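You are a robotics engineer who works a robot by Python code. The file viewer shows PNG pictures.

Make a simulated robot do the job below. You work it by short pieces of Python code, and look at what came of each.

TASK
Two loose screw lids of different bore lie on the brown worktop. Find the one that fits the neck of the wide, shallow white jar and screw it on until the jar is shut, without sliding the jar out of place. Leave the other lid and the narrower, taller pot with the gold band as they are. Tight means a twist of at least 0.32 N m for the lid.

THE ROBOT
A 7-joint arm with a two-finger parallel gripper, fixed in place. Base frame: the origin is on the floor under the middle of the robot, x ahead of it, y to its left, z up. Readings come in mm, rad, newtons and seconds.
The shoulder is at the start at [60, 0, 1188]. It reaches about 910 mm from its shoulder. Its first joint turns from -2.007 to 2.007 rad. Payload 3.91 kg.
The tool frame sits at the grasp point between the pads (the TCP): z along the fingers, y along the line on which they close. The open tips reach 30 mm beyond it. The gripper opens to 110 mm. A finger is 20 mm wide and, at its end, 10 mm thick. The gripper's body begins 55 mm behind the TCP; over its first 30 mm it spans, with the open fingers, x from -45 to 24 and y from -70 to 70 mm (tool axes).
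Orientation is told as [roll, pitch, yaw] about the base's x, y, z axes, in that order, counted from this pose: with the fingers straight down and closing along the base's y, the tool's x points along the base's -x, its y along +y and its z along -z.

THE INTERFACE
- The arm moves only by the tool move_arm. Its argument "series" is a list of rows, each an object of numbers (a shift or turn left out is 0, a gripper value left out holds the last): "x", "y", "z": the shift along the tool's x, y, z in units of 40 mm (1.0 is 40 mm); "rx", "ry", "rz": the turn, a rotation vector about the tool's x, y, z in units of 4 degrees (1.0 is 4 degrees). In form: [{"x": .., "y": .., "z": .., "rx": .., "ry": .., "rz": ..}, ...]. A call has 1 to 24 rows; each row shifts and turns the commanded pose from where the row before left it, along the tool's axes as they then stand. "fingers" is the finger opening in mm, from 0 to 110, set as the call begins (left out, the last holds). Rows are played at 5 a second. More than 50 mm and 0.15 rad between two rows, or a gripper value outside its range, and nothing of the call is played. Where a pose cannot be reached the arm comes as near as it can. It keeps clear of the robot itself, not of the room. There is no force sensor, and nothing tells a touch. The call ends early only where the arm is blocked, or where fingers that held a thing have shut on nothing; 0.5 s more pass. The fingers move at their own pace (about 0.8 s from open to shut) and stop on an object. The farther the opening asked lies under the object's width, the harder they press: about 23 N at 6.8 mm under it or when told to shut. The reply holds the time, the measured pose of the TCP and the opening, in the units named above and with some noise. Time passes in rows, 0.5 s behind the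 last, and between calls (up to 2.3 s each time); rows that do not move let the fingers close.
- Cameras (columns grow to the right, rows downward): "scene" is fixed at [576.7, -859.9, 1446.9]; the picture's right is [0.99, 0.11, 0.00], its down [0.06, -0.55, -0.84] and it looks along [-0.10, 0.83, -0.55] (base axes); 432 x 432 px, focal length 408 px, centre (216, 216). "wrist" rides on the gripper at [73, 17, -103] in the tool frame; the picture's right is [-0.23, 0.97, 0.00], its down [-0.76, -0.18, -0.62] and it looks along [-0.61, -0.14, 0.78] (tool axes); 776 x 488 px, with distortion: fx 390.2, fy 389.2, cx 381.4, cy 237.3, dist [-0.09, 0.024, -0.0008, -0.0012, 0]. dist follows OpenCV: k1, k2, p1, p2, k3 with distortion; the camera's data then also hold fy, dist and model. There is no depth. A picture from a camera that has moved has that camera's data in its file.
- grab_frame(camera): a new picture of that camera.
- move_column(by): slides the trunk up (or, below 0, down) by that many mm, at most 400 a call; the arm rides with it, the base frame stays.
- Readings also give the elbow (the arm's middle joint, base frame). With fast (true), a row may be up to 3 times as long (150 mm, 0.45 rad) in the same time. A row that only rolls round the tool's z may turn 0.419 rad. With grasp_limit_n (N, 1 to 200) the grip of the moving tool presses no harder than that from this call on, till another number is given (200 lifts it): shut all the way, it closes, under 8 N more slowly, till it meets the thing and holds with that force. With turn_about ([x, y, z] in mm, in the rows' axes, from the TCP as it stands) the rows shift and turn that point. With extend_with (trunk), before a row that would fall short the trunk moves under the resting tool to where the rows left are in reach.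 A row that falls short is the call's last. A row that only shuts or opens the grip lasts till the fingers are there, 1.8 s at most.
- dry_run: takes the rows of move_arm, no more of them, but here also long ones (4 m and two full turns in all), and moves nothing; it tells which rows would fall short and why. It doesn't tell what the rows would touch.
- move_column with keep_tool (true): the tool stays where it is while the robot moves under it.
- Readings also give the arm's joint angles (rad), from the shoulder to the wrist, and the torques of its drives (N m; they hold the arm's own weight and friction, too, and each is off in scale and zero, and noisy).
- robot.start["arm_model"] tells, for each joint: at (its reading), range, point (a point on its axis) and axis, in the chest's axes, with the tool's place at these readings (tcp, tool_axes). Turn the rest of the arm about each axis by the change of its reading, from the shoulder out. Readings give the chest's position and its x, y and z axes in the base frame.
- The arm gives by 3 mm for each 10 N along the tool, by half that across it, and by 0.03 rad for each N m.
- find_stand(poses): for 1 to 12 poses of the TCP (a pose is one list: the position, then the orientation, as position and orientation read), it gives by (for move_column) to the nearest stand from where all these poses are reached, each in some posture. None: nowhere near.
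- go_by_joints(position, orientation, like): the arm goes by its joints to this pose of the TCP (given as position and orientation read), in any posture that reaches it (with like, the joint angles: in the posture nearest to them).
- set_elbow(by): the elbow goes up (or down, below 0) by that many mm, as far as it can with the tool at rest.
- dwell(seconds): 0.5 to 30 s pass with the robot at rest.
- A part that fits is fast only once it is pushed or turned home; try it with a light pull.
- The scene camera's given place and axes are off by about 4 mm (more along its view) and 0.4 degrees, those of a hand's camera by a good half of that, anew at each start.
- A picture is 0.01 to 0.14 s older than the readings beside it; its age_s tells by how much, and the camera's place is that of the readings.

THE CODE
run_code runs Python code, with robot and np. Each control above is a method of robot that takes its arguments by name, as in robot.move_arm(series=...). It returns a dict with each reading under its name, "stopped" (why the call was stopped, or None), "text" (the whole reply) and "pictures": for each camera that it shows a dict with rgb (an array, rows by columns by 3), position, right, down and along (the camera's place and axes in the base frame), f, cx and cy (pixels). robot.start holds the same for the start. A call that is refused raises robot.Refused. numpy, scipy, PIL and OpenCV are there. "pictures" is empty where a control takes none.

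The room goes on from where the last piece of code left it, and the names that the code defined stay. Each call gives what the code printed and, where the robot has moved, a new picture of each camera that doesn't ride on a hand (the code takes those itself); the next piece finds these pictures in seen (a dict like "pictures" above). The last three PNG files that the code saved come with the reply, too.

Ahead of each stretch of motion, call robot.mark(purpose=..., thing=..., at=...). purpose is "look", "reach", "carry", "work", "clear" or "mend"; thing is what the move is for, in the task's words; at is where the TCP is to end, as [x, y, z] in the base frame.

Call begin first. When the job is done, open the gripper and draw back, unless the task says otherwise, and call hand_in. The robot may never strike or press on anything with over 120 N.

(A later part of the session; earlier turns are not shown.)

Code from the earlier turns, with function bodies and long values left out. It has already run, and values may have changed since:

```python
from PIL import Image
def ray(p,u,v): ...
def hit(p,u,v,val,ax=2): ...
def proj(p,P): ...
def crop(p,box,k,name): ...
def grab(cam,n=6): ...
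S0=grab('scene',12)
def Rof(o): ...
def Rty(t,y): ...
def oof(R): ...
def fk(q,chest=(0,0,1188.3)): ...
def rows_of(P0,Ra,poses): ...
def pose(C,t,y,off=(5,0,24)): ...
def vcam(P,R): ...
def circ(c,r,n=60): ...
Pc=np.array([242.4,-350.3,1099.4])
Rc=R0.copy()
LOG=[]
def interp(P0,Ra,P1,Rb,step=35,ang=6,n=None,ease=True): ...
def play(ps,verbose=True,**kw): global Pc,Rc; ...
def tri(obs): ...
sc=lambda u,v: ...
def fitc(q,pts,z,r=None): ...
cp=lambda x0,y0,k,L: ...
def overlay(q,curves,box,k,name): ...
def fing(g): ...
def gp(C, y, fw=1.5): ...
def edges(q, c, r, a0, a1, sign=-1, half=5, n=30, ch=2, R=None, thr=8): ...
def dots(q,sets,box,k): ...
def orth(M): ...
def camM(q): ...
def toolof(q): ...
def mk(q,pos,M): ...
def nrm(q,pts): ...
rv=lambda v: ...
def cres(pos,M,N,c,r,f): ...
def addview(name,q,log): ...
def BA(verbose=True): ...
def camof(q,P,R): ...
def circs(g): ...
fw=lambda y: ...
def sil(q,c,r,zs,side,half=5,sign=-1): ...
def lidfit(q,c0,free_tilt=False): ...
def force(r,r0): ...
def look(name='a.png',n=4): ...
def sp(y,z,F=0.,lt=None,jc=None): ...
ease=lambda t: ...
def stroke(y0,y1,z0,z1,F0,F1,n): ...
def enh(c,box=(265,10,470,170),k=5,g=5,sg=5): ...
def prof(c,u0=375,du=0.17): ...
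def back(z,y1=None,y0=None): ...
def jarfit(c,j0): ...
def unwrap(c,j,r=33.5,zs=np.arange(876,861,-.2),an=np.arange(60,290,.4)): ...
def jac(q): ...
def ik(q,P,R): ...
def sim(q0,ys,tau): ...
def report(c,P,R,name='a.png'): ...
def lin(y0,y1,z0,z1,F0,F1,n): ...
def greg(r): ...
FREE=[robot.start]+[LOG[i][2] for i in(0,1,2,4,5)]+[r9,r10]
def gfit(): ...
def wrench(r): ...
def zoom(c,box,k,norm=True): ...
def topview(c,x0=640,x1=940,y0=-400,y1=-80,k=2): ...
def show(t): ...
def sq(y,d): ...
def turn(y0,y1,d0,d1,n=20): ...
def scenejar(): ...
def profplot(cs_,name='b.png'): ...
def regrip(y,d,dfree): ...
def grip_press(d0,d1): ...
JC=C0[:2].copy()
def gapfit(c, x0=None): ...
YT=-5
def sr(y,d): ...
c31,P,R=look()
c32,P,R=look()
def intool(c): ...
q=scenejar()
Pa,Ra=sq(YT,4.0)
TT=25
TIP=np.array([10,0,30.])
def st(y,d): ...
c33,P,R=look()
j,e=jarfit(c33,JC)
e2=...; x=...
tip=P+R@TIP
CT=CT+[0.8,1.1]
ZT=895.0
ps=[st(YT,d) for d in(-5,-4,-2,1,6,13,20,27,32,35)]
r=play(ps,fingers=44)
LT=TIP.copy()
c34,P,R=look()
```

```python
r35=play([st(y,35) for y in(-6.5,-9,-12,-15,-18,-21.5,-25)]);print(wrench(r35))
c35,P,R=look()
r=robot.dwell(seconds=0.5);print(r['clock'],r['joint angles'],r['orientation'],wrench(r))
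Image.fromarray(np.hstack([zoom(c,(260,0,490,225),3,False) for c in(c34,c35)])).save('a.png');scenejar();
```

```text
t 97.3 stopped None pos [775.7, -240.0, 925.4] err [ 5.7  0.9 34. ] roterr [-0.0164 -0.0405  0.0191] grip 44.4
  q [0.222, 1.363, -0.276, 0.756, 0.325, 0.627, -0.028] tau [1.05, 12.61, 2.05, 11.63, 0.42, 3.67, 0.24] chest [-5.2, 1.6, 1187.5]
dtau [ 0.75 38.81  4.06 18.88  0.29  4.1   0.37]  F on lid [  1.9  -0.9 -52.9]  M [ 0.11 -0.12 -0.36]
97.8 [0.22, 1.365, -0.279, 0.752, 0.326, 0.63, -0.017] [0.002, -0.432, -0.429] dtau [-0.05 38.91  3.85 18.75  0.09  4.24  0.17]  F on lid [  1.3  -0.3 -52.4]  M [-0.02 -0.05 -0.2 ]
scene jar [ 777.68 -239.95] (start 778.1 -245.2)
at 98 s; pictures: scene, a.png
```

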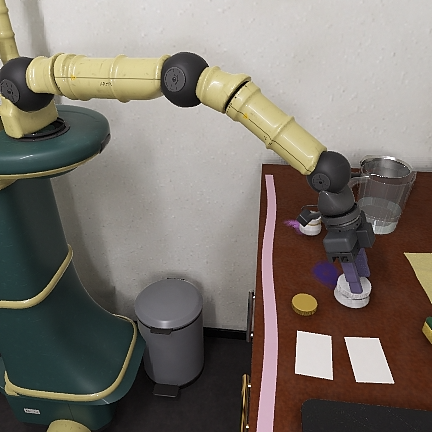

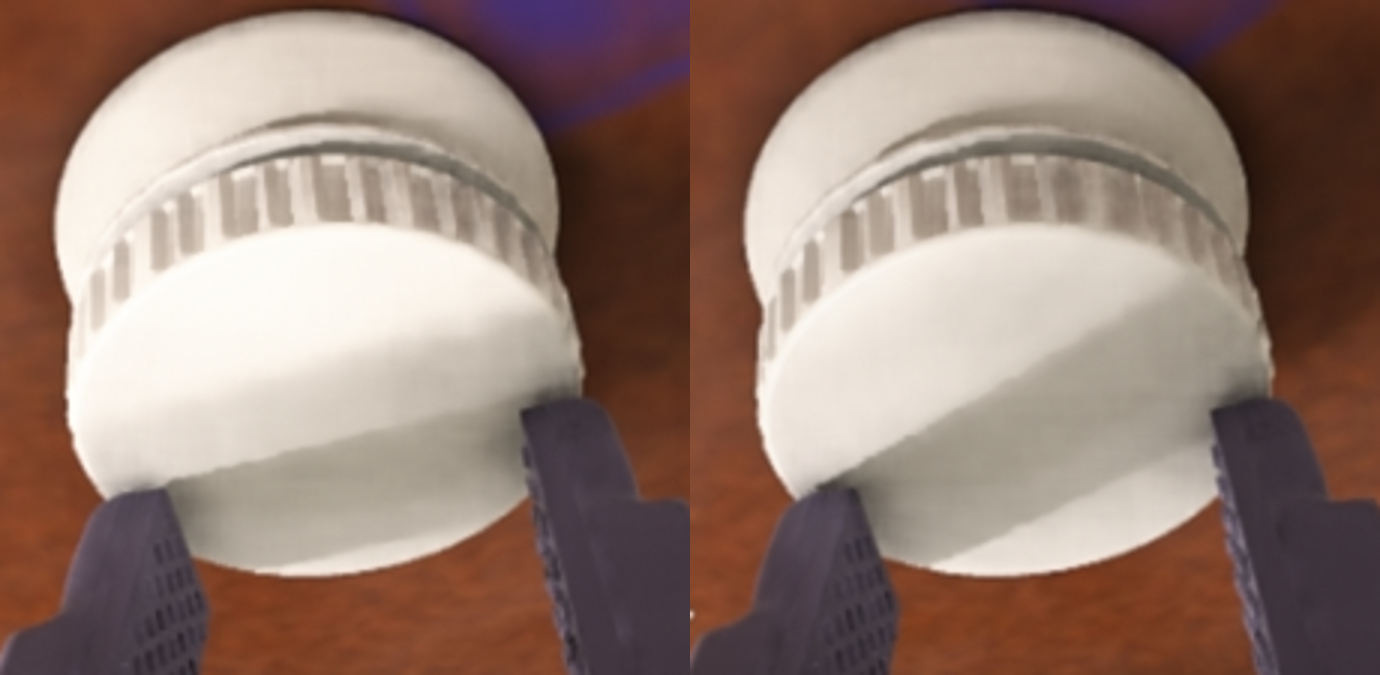

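```python
r=play([st(-25,d) for d in(38.5,41.5,43)]);print(wrench(r))
if r['stopped'] is None:
    r36=play([st(y,43) for y in(-26.5,-29,-32,-35,-38,-41.5,-45)]);print(wrench(r36))
    c36,P,R=look()
    r=robot.dwell(seconds=0.5);print(r['clock'],r['joint angles'],r['orientation'],wrench(r))
    Image.fromarray(np.hstack([zoom(c,(260,0,490,225),3,False) for c in(c35,c36)])).save('a.png');scenejar();
```

```text
t 98.9 stopped stopped in row 3: the arm was blocked; the commanded pose is now the measured one pos [779.9, -241.7, 927.2] err [10.6 -1.2 43.8] roterr [-0.0255 -0.0531  0.0069] grip 44.1
  q [0.216, 1.358, -0.283, 0.754, 0.319, 0.625, -0.009] tau [0.95, -19.72, -1.35, -4.12, 0.08, 0.46, -0.11] chest [-0.9, 0.9, 1185.1]
dtau [ 0.65  6.49  0.71  3.14 -0.05  0.9   0.02]  F on lid [-0.8 -0.3 -8.2]  M [ 0.05  0.   -0.01]
at 99 s; pictures: scene
```

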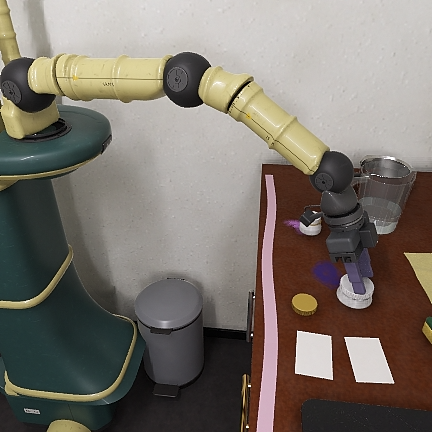

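```python
print(r['text'])
rb=robot.dwell(seconds=0.5);print(rb['position'],rb['orientation'],wrench(rb))
LOG.append((np.array(rb['position']),Rof(rb['orientation']),rb))
c37,P,R=look()
Image.fromarray(np.hstack([zoom(c,(260,0,490,225),3,False) for c in(c35,c37)])).save('a.png');scenejar();
j,e=jarfit(c37,[780,-242]);x=np.r_[j,883.]
for _ in range(3):x,e2=lidfit(c37,x[:3])
print('jar',j,'lid',x[:3],e2,'tip',P+R@TIP)
```

```text
clock: 98.9
position: [779.9, -241.7, 927.2]
orientation: [-0.001, -0.435, -0.429]
grip_width: 44.1
joint angles: [0.216, 1.358, -0.283, 0.754, 0.319, 0.625, -0.009]
joint torques: [0.95, -19.72, -1.35, -4.12, 0.08, 0.46, -0.11]
elbow: [433.7, -92.4, 1232.5]
joints allow a turn about the tool's z of: [3.316, -3.491]
trunk travel left (down, up): [-772.0, 218.0]
chest position: [-0.9, 0.9, 1185.1]
chest axes: [[1.0, -0.0002, 0.0013], [0.0002, 1.0, -0.0005], [-0.0013, 0.0005, 1.0]]
stopped in row 3: the arm was blocked; the commanded pose is now the measured one
[780.1, -241.8, 927.1] [-0.001, -0.434, -0.429] dtau [ 0.24  7.23  0.32  2.96 -0.05  0.66 -0.01]  F on lid [ 0.9 -0.7 -9.5]  M [ 0.    0.03 -0.  ]
scene jar [ 782.72 -241.19] (start 778.1 -245.2)
jar [ 781.46998112 -242.55255764] lid [ 782.07202383 -242.94382947  882.03969235] 0.15309869728221126 tip [ 783.20062288 -242.75146072  895.51509876]
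at 100 s; pictures: scene, a.png
```

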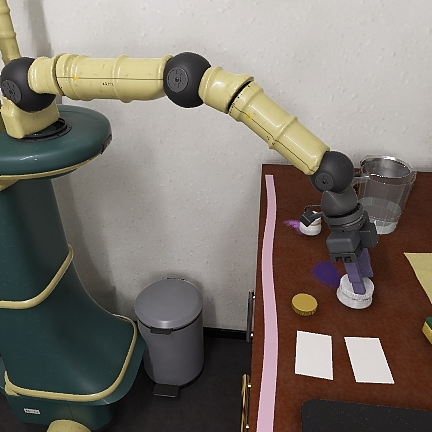

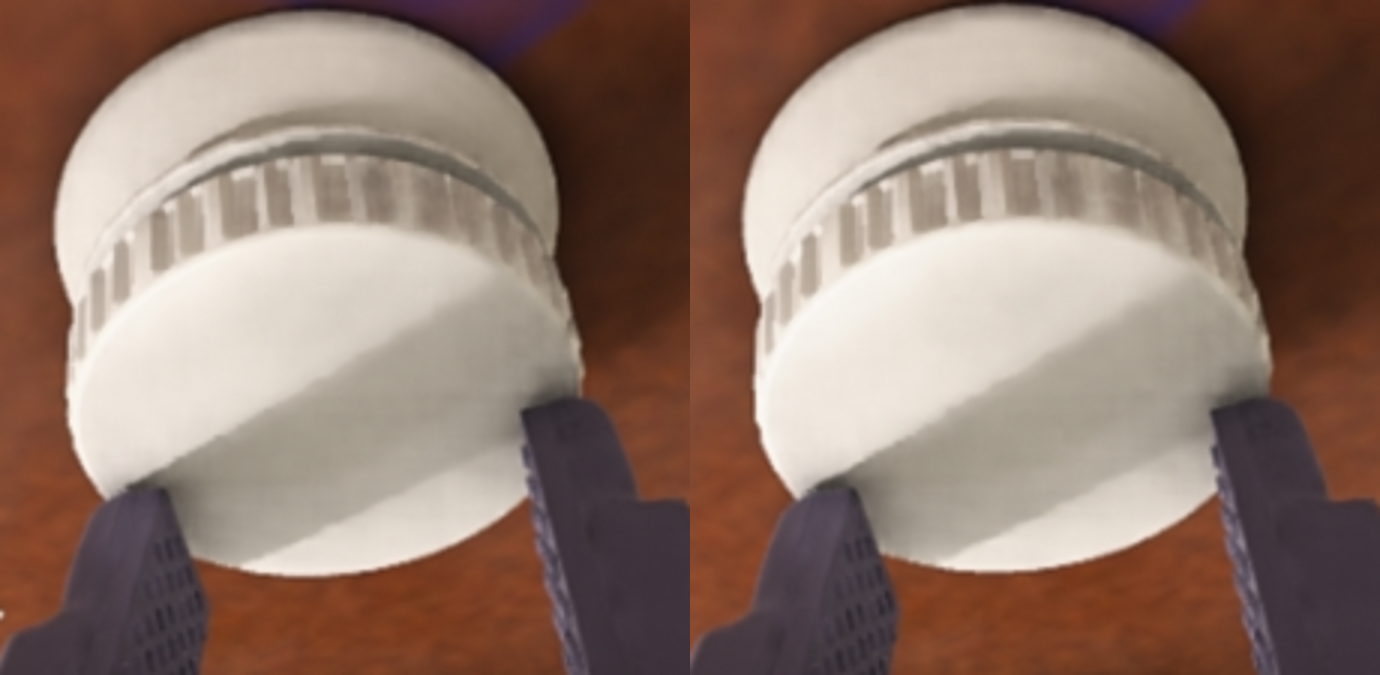

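```python
Pc=np.array([779.0,-242.6,922.7]);Rc=Rof([-0.001,-0.428,-0.430]);print(st(-25,6)[0])
CT=CT+[0.7,-4.9]
robot.mark(purpose='mend',thing='wide, shallow white jar',at=[float(v) for v in st(-25,0)[0].round()])
r=play(interp(Pc,Rc,*st(-25,6),n=3)+[st(-25,d) for d in(12,19,26,32,35)]);print(wrench(r));scenejar()
c38,P,R=look()
if r['stopped'] is None:
    robot.mark(purpose='work',thing='white screw lid',at=[float(v) for v in st(-48,0)[0].round()])
    r39=play([st(y,35) for y in(-26.5,-29,-32,-35,-38,-41,-44.5,-48.5)]);print(wrench(r39))
    c39,P,R=look()
    Image.fromarray(np.hstack([zoom(c,(260,0,490,225),3,False) for c in(c38,c39)])).save('a.png');JC=np.array([778,-244.]);scenejar();
```

```text
[ 772.41738954 -242.35470841  920.41541623]
t 101.4 stopped None pos [777.5, -244.0, 924.9] err [ 6.8  1.8 33.5] roterr [-0.0173 -0.0478 -0.0017] grip 44.1
  q [0.227, 1.375, -0.278, 0.73, 0.319, 0.632, -0.005] tau [1.68, 15.38, 1.78, 13.26, 0.09, 4.53, 0.04] chest [-6.8, 2.1, 1187.2]
dtau [ 1.38 41.66  3.77 20.55 -0.04  4.97  0.17]  F on lid [ -1.   -1.1 -54.9]  M [ 0.09 -0.07 -0.17]
scene jar [ 779.15 -243.75] (start 778.1 -245.2)
t 103.2 stopped None pos [778.5, -245.2, 925.4] err [ 7.3  0.5 34. ] roterr [-0.0275 -0.0347  0.0237] grip 44.1
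  q [0.15, 1.461, -0.494, 0.569, 0.316, 0.794, 0.515] tau [-0.85, 15.2, 5.49, 11.81, 2.4, 4.18, 0.31] chest [-6.3, 1.8, 1186.9]
dtau [-1.15 41.69  8.29 18.62  2.43  4.56  0.44]  F on lid [ -0.3   2.3 -55.8]  M [ 0.15 -0.08 -0.42]
scene jar [ 780.19 -243.8 ] (start 778.1 -245.2)
at 103 s; pictures: scene, a.png
```

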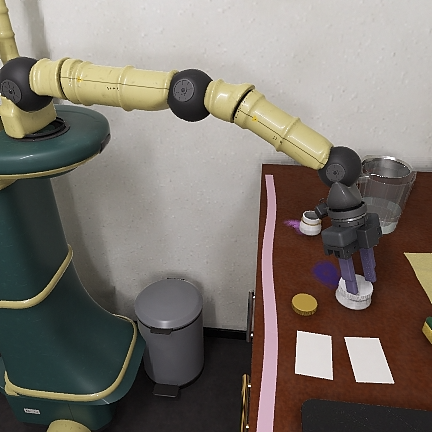

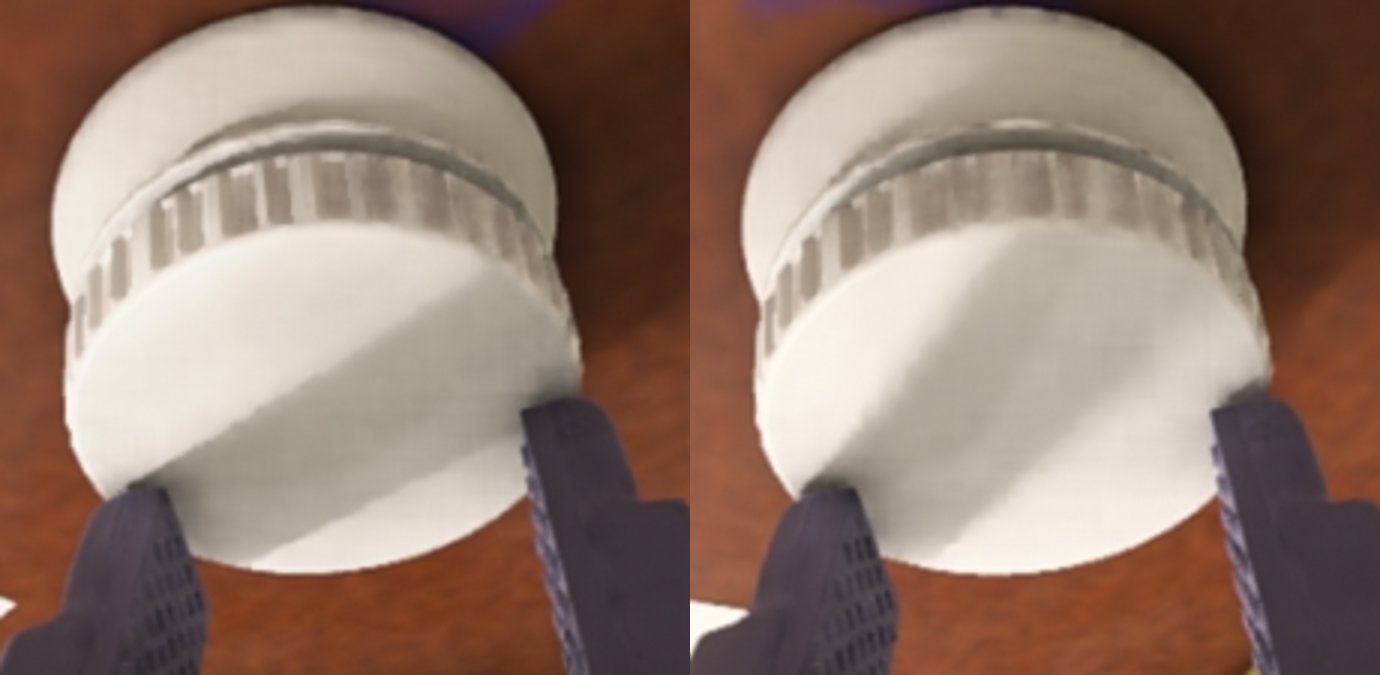

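```python
robot.mark(purpose='clear',thing='white screw lid',at=[670,-190,1030])
r=play([st(y,d) for y,d in((-48.7,31),(-48.9,24),(-49.1,16),(-49.2,8),(-49.2,1),(-49.2,-6))]);print(wrench(r))
c40,P,R=look()
j,e=jarfit(c40,[779,-244]);x=np.r_[j,883.]
for _ in range(3):x,e2=lidfit(c40,x[:3])
print('jar',j,'lid',x[:3],e2,lidfit(c40,x[:3],True)[0][3:],gapfit(c40,np.r_[x[:3],0,0,22.5]))
r=play(interp(Pc,Rc,[670,-190,1030],Rty(28,-30),n=8),fingers=110)
SF=scenejar();WF=grab('wrist',4)
Image.fromarray(np.hstack([zoom(q,(270,190,400,330),6,False) for q in(S0,SF)])).save('a.png')
Image.fromarray(WF['rgb'][:300][::-1,::-1]).resize((1552,600),Image.BICUBIC).save('b.png')
```

```text
t 104.9 stopped None pos [775.2, -247.7, 929.4] err [ 1.1 -0.3 -3. ] roterr [ 0.0051  0.0008 -0.002 ] grip 44.1
  q [0.126, 1.412, -0.504, 0.667, 0.312, 0.756, 0.541] tau [0.6, -25.79, -3.46, -6.9, -0.05, -0.25, -0.1] chest [-0.8, 0.2, 1187.2]
dtau [ 0.3   0.48 -0.31 -0.19 -0.01  0.13  0.03]  F on lid [-0.3 -0.1  0.1]  M [ 0.02  0.04 -0.05]
jar [ 776.20624065 -249.53652153] lid [ 776.16874492 -249.74542822  882.54648227] 0.1960351819850831 [9.34240712 0.85501987] (array([ 776.68, -250.3 ,  882.02,   -0.  ,    0.  ,   22.42]), np.float64(0.1))
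t 106.8 stopped None pos [671.1, -187.5, 1028.1] err [ 1.1  2.5 -1.9] roterr [ 0.0013  0.0023 -0.0014] grip 109.8
  q [0.091, 0.852, -0.267, 1.59, 0.237, 0.253, 0.087] tau [0.23, -20.9, -2.01, -6.02, 0.06, -0.36, -0.14] chest [-1.1, 0.3, 1187.3]
scene jar [ 776.91 -245.81] (start 778.1 -245.2)
at 107 s; pictures: scene, a.png, b.png
```

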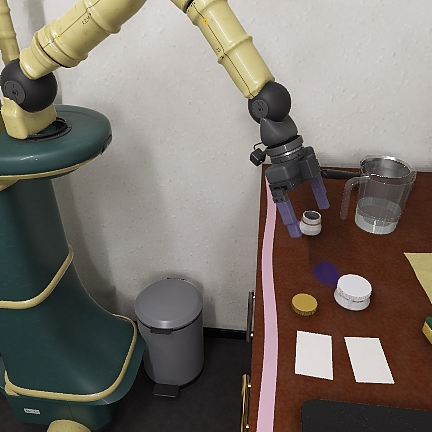

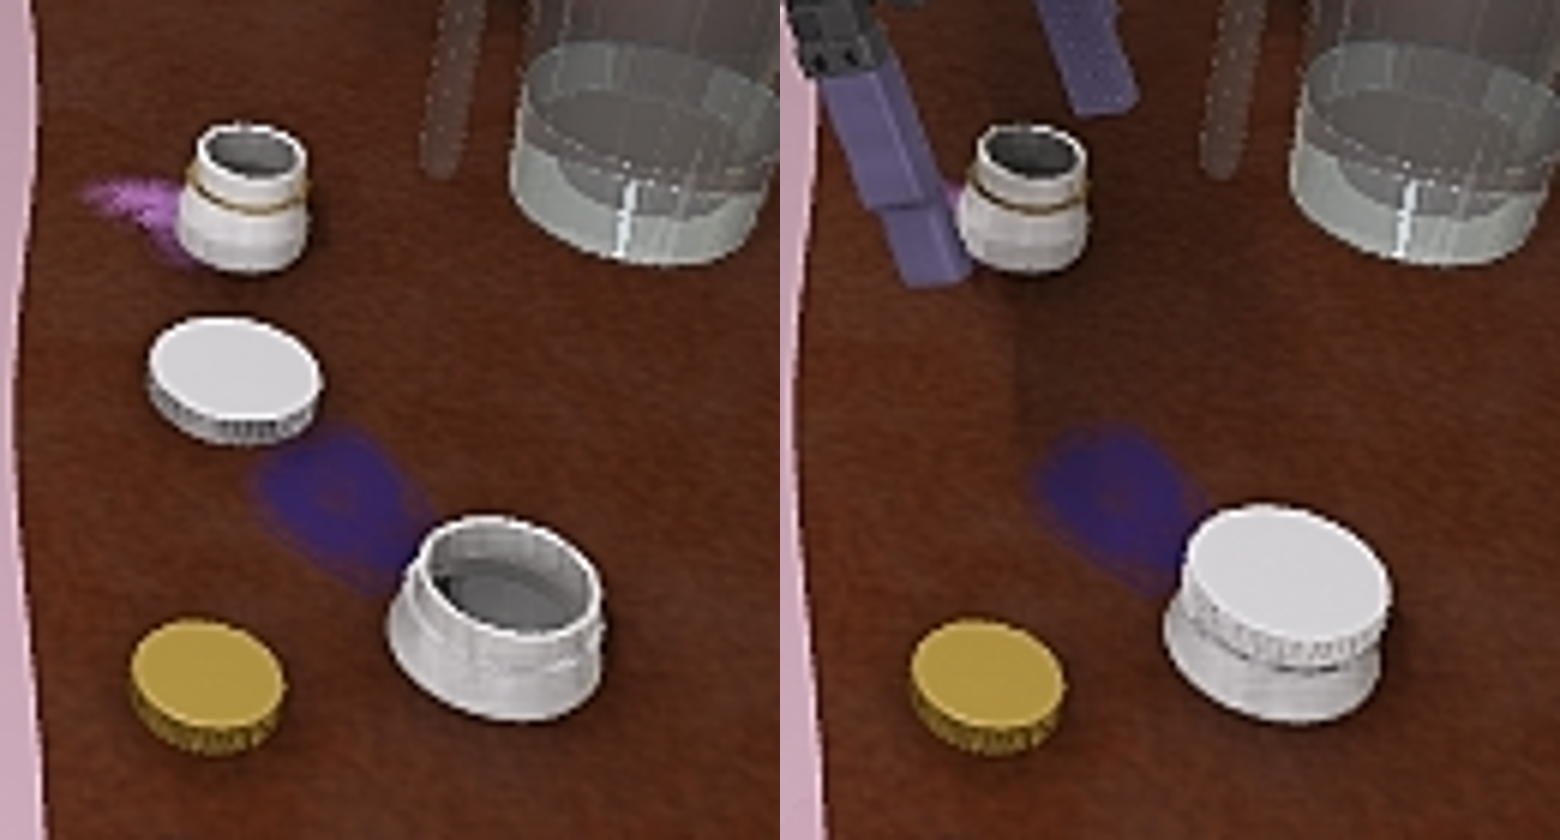

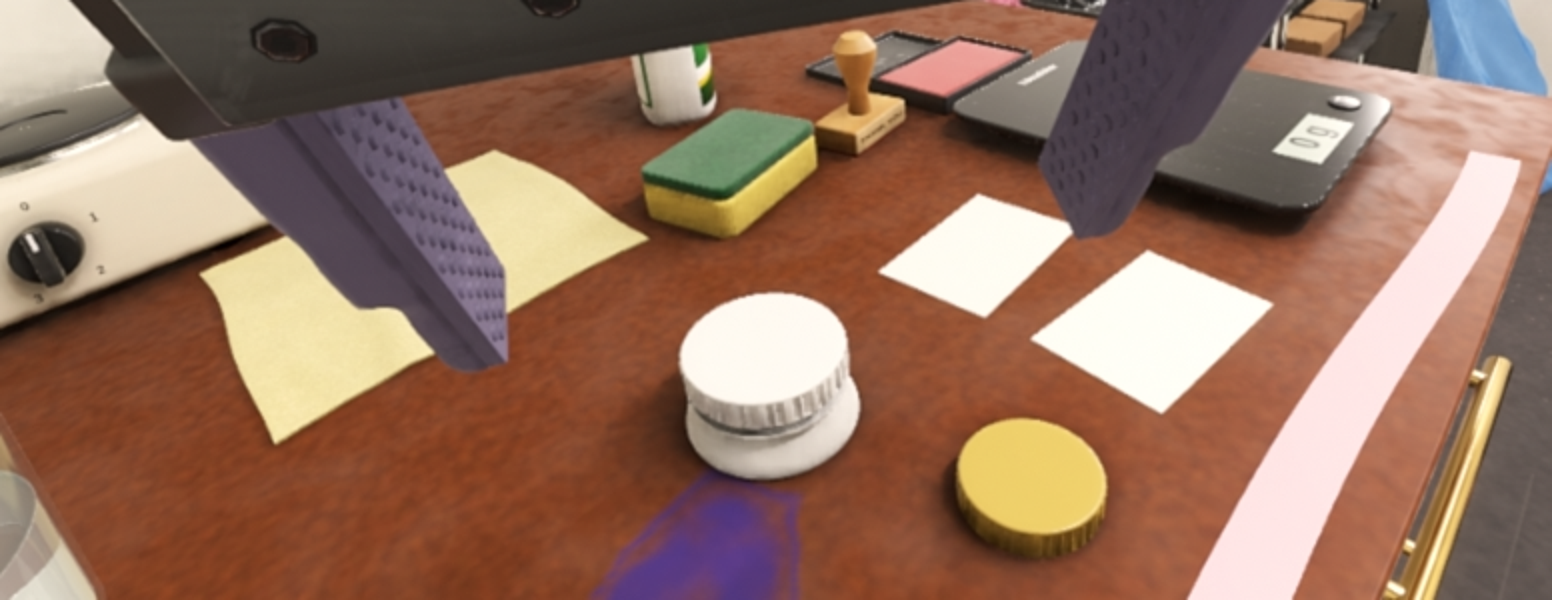

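Request:
hand_in()

```text
Handed in.
```

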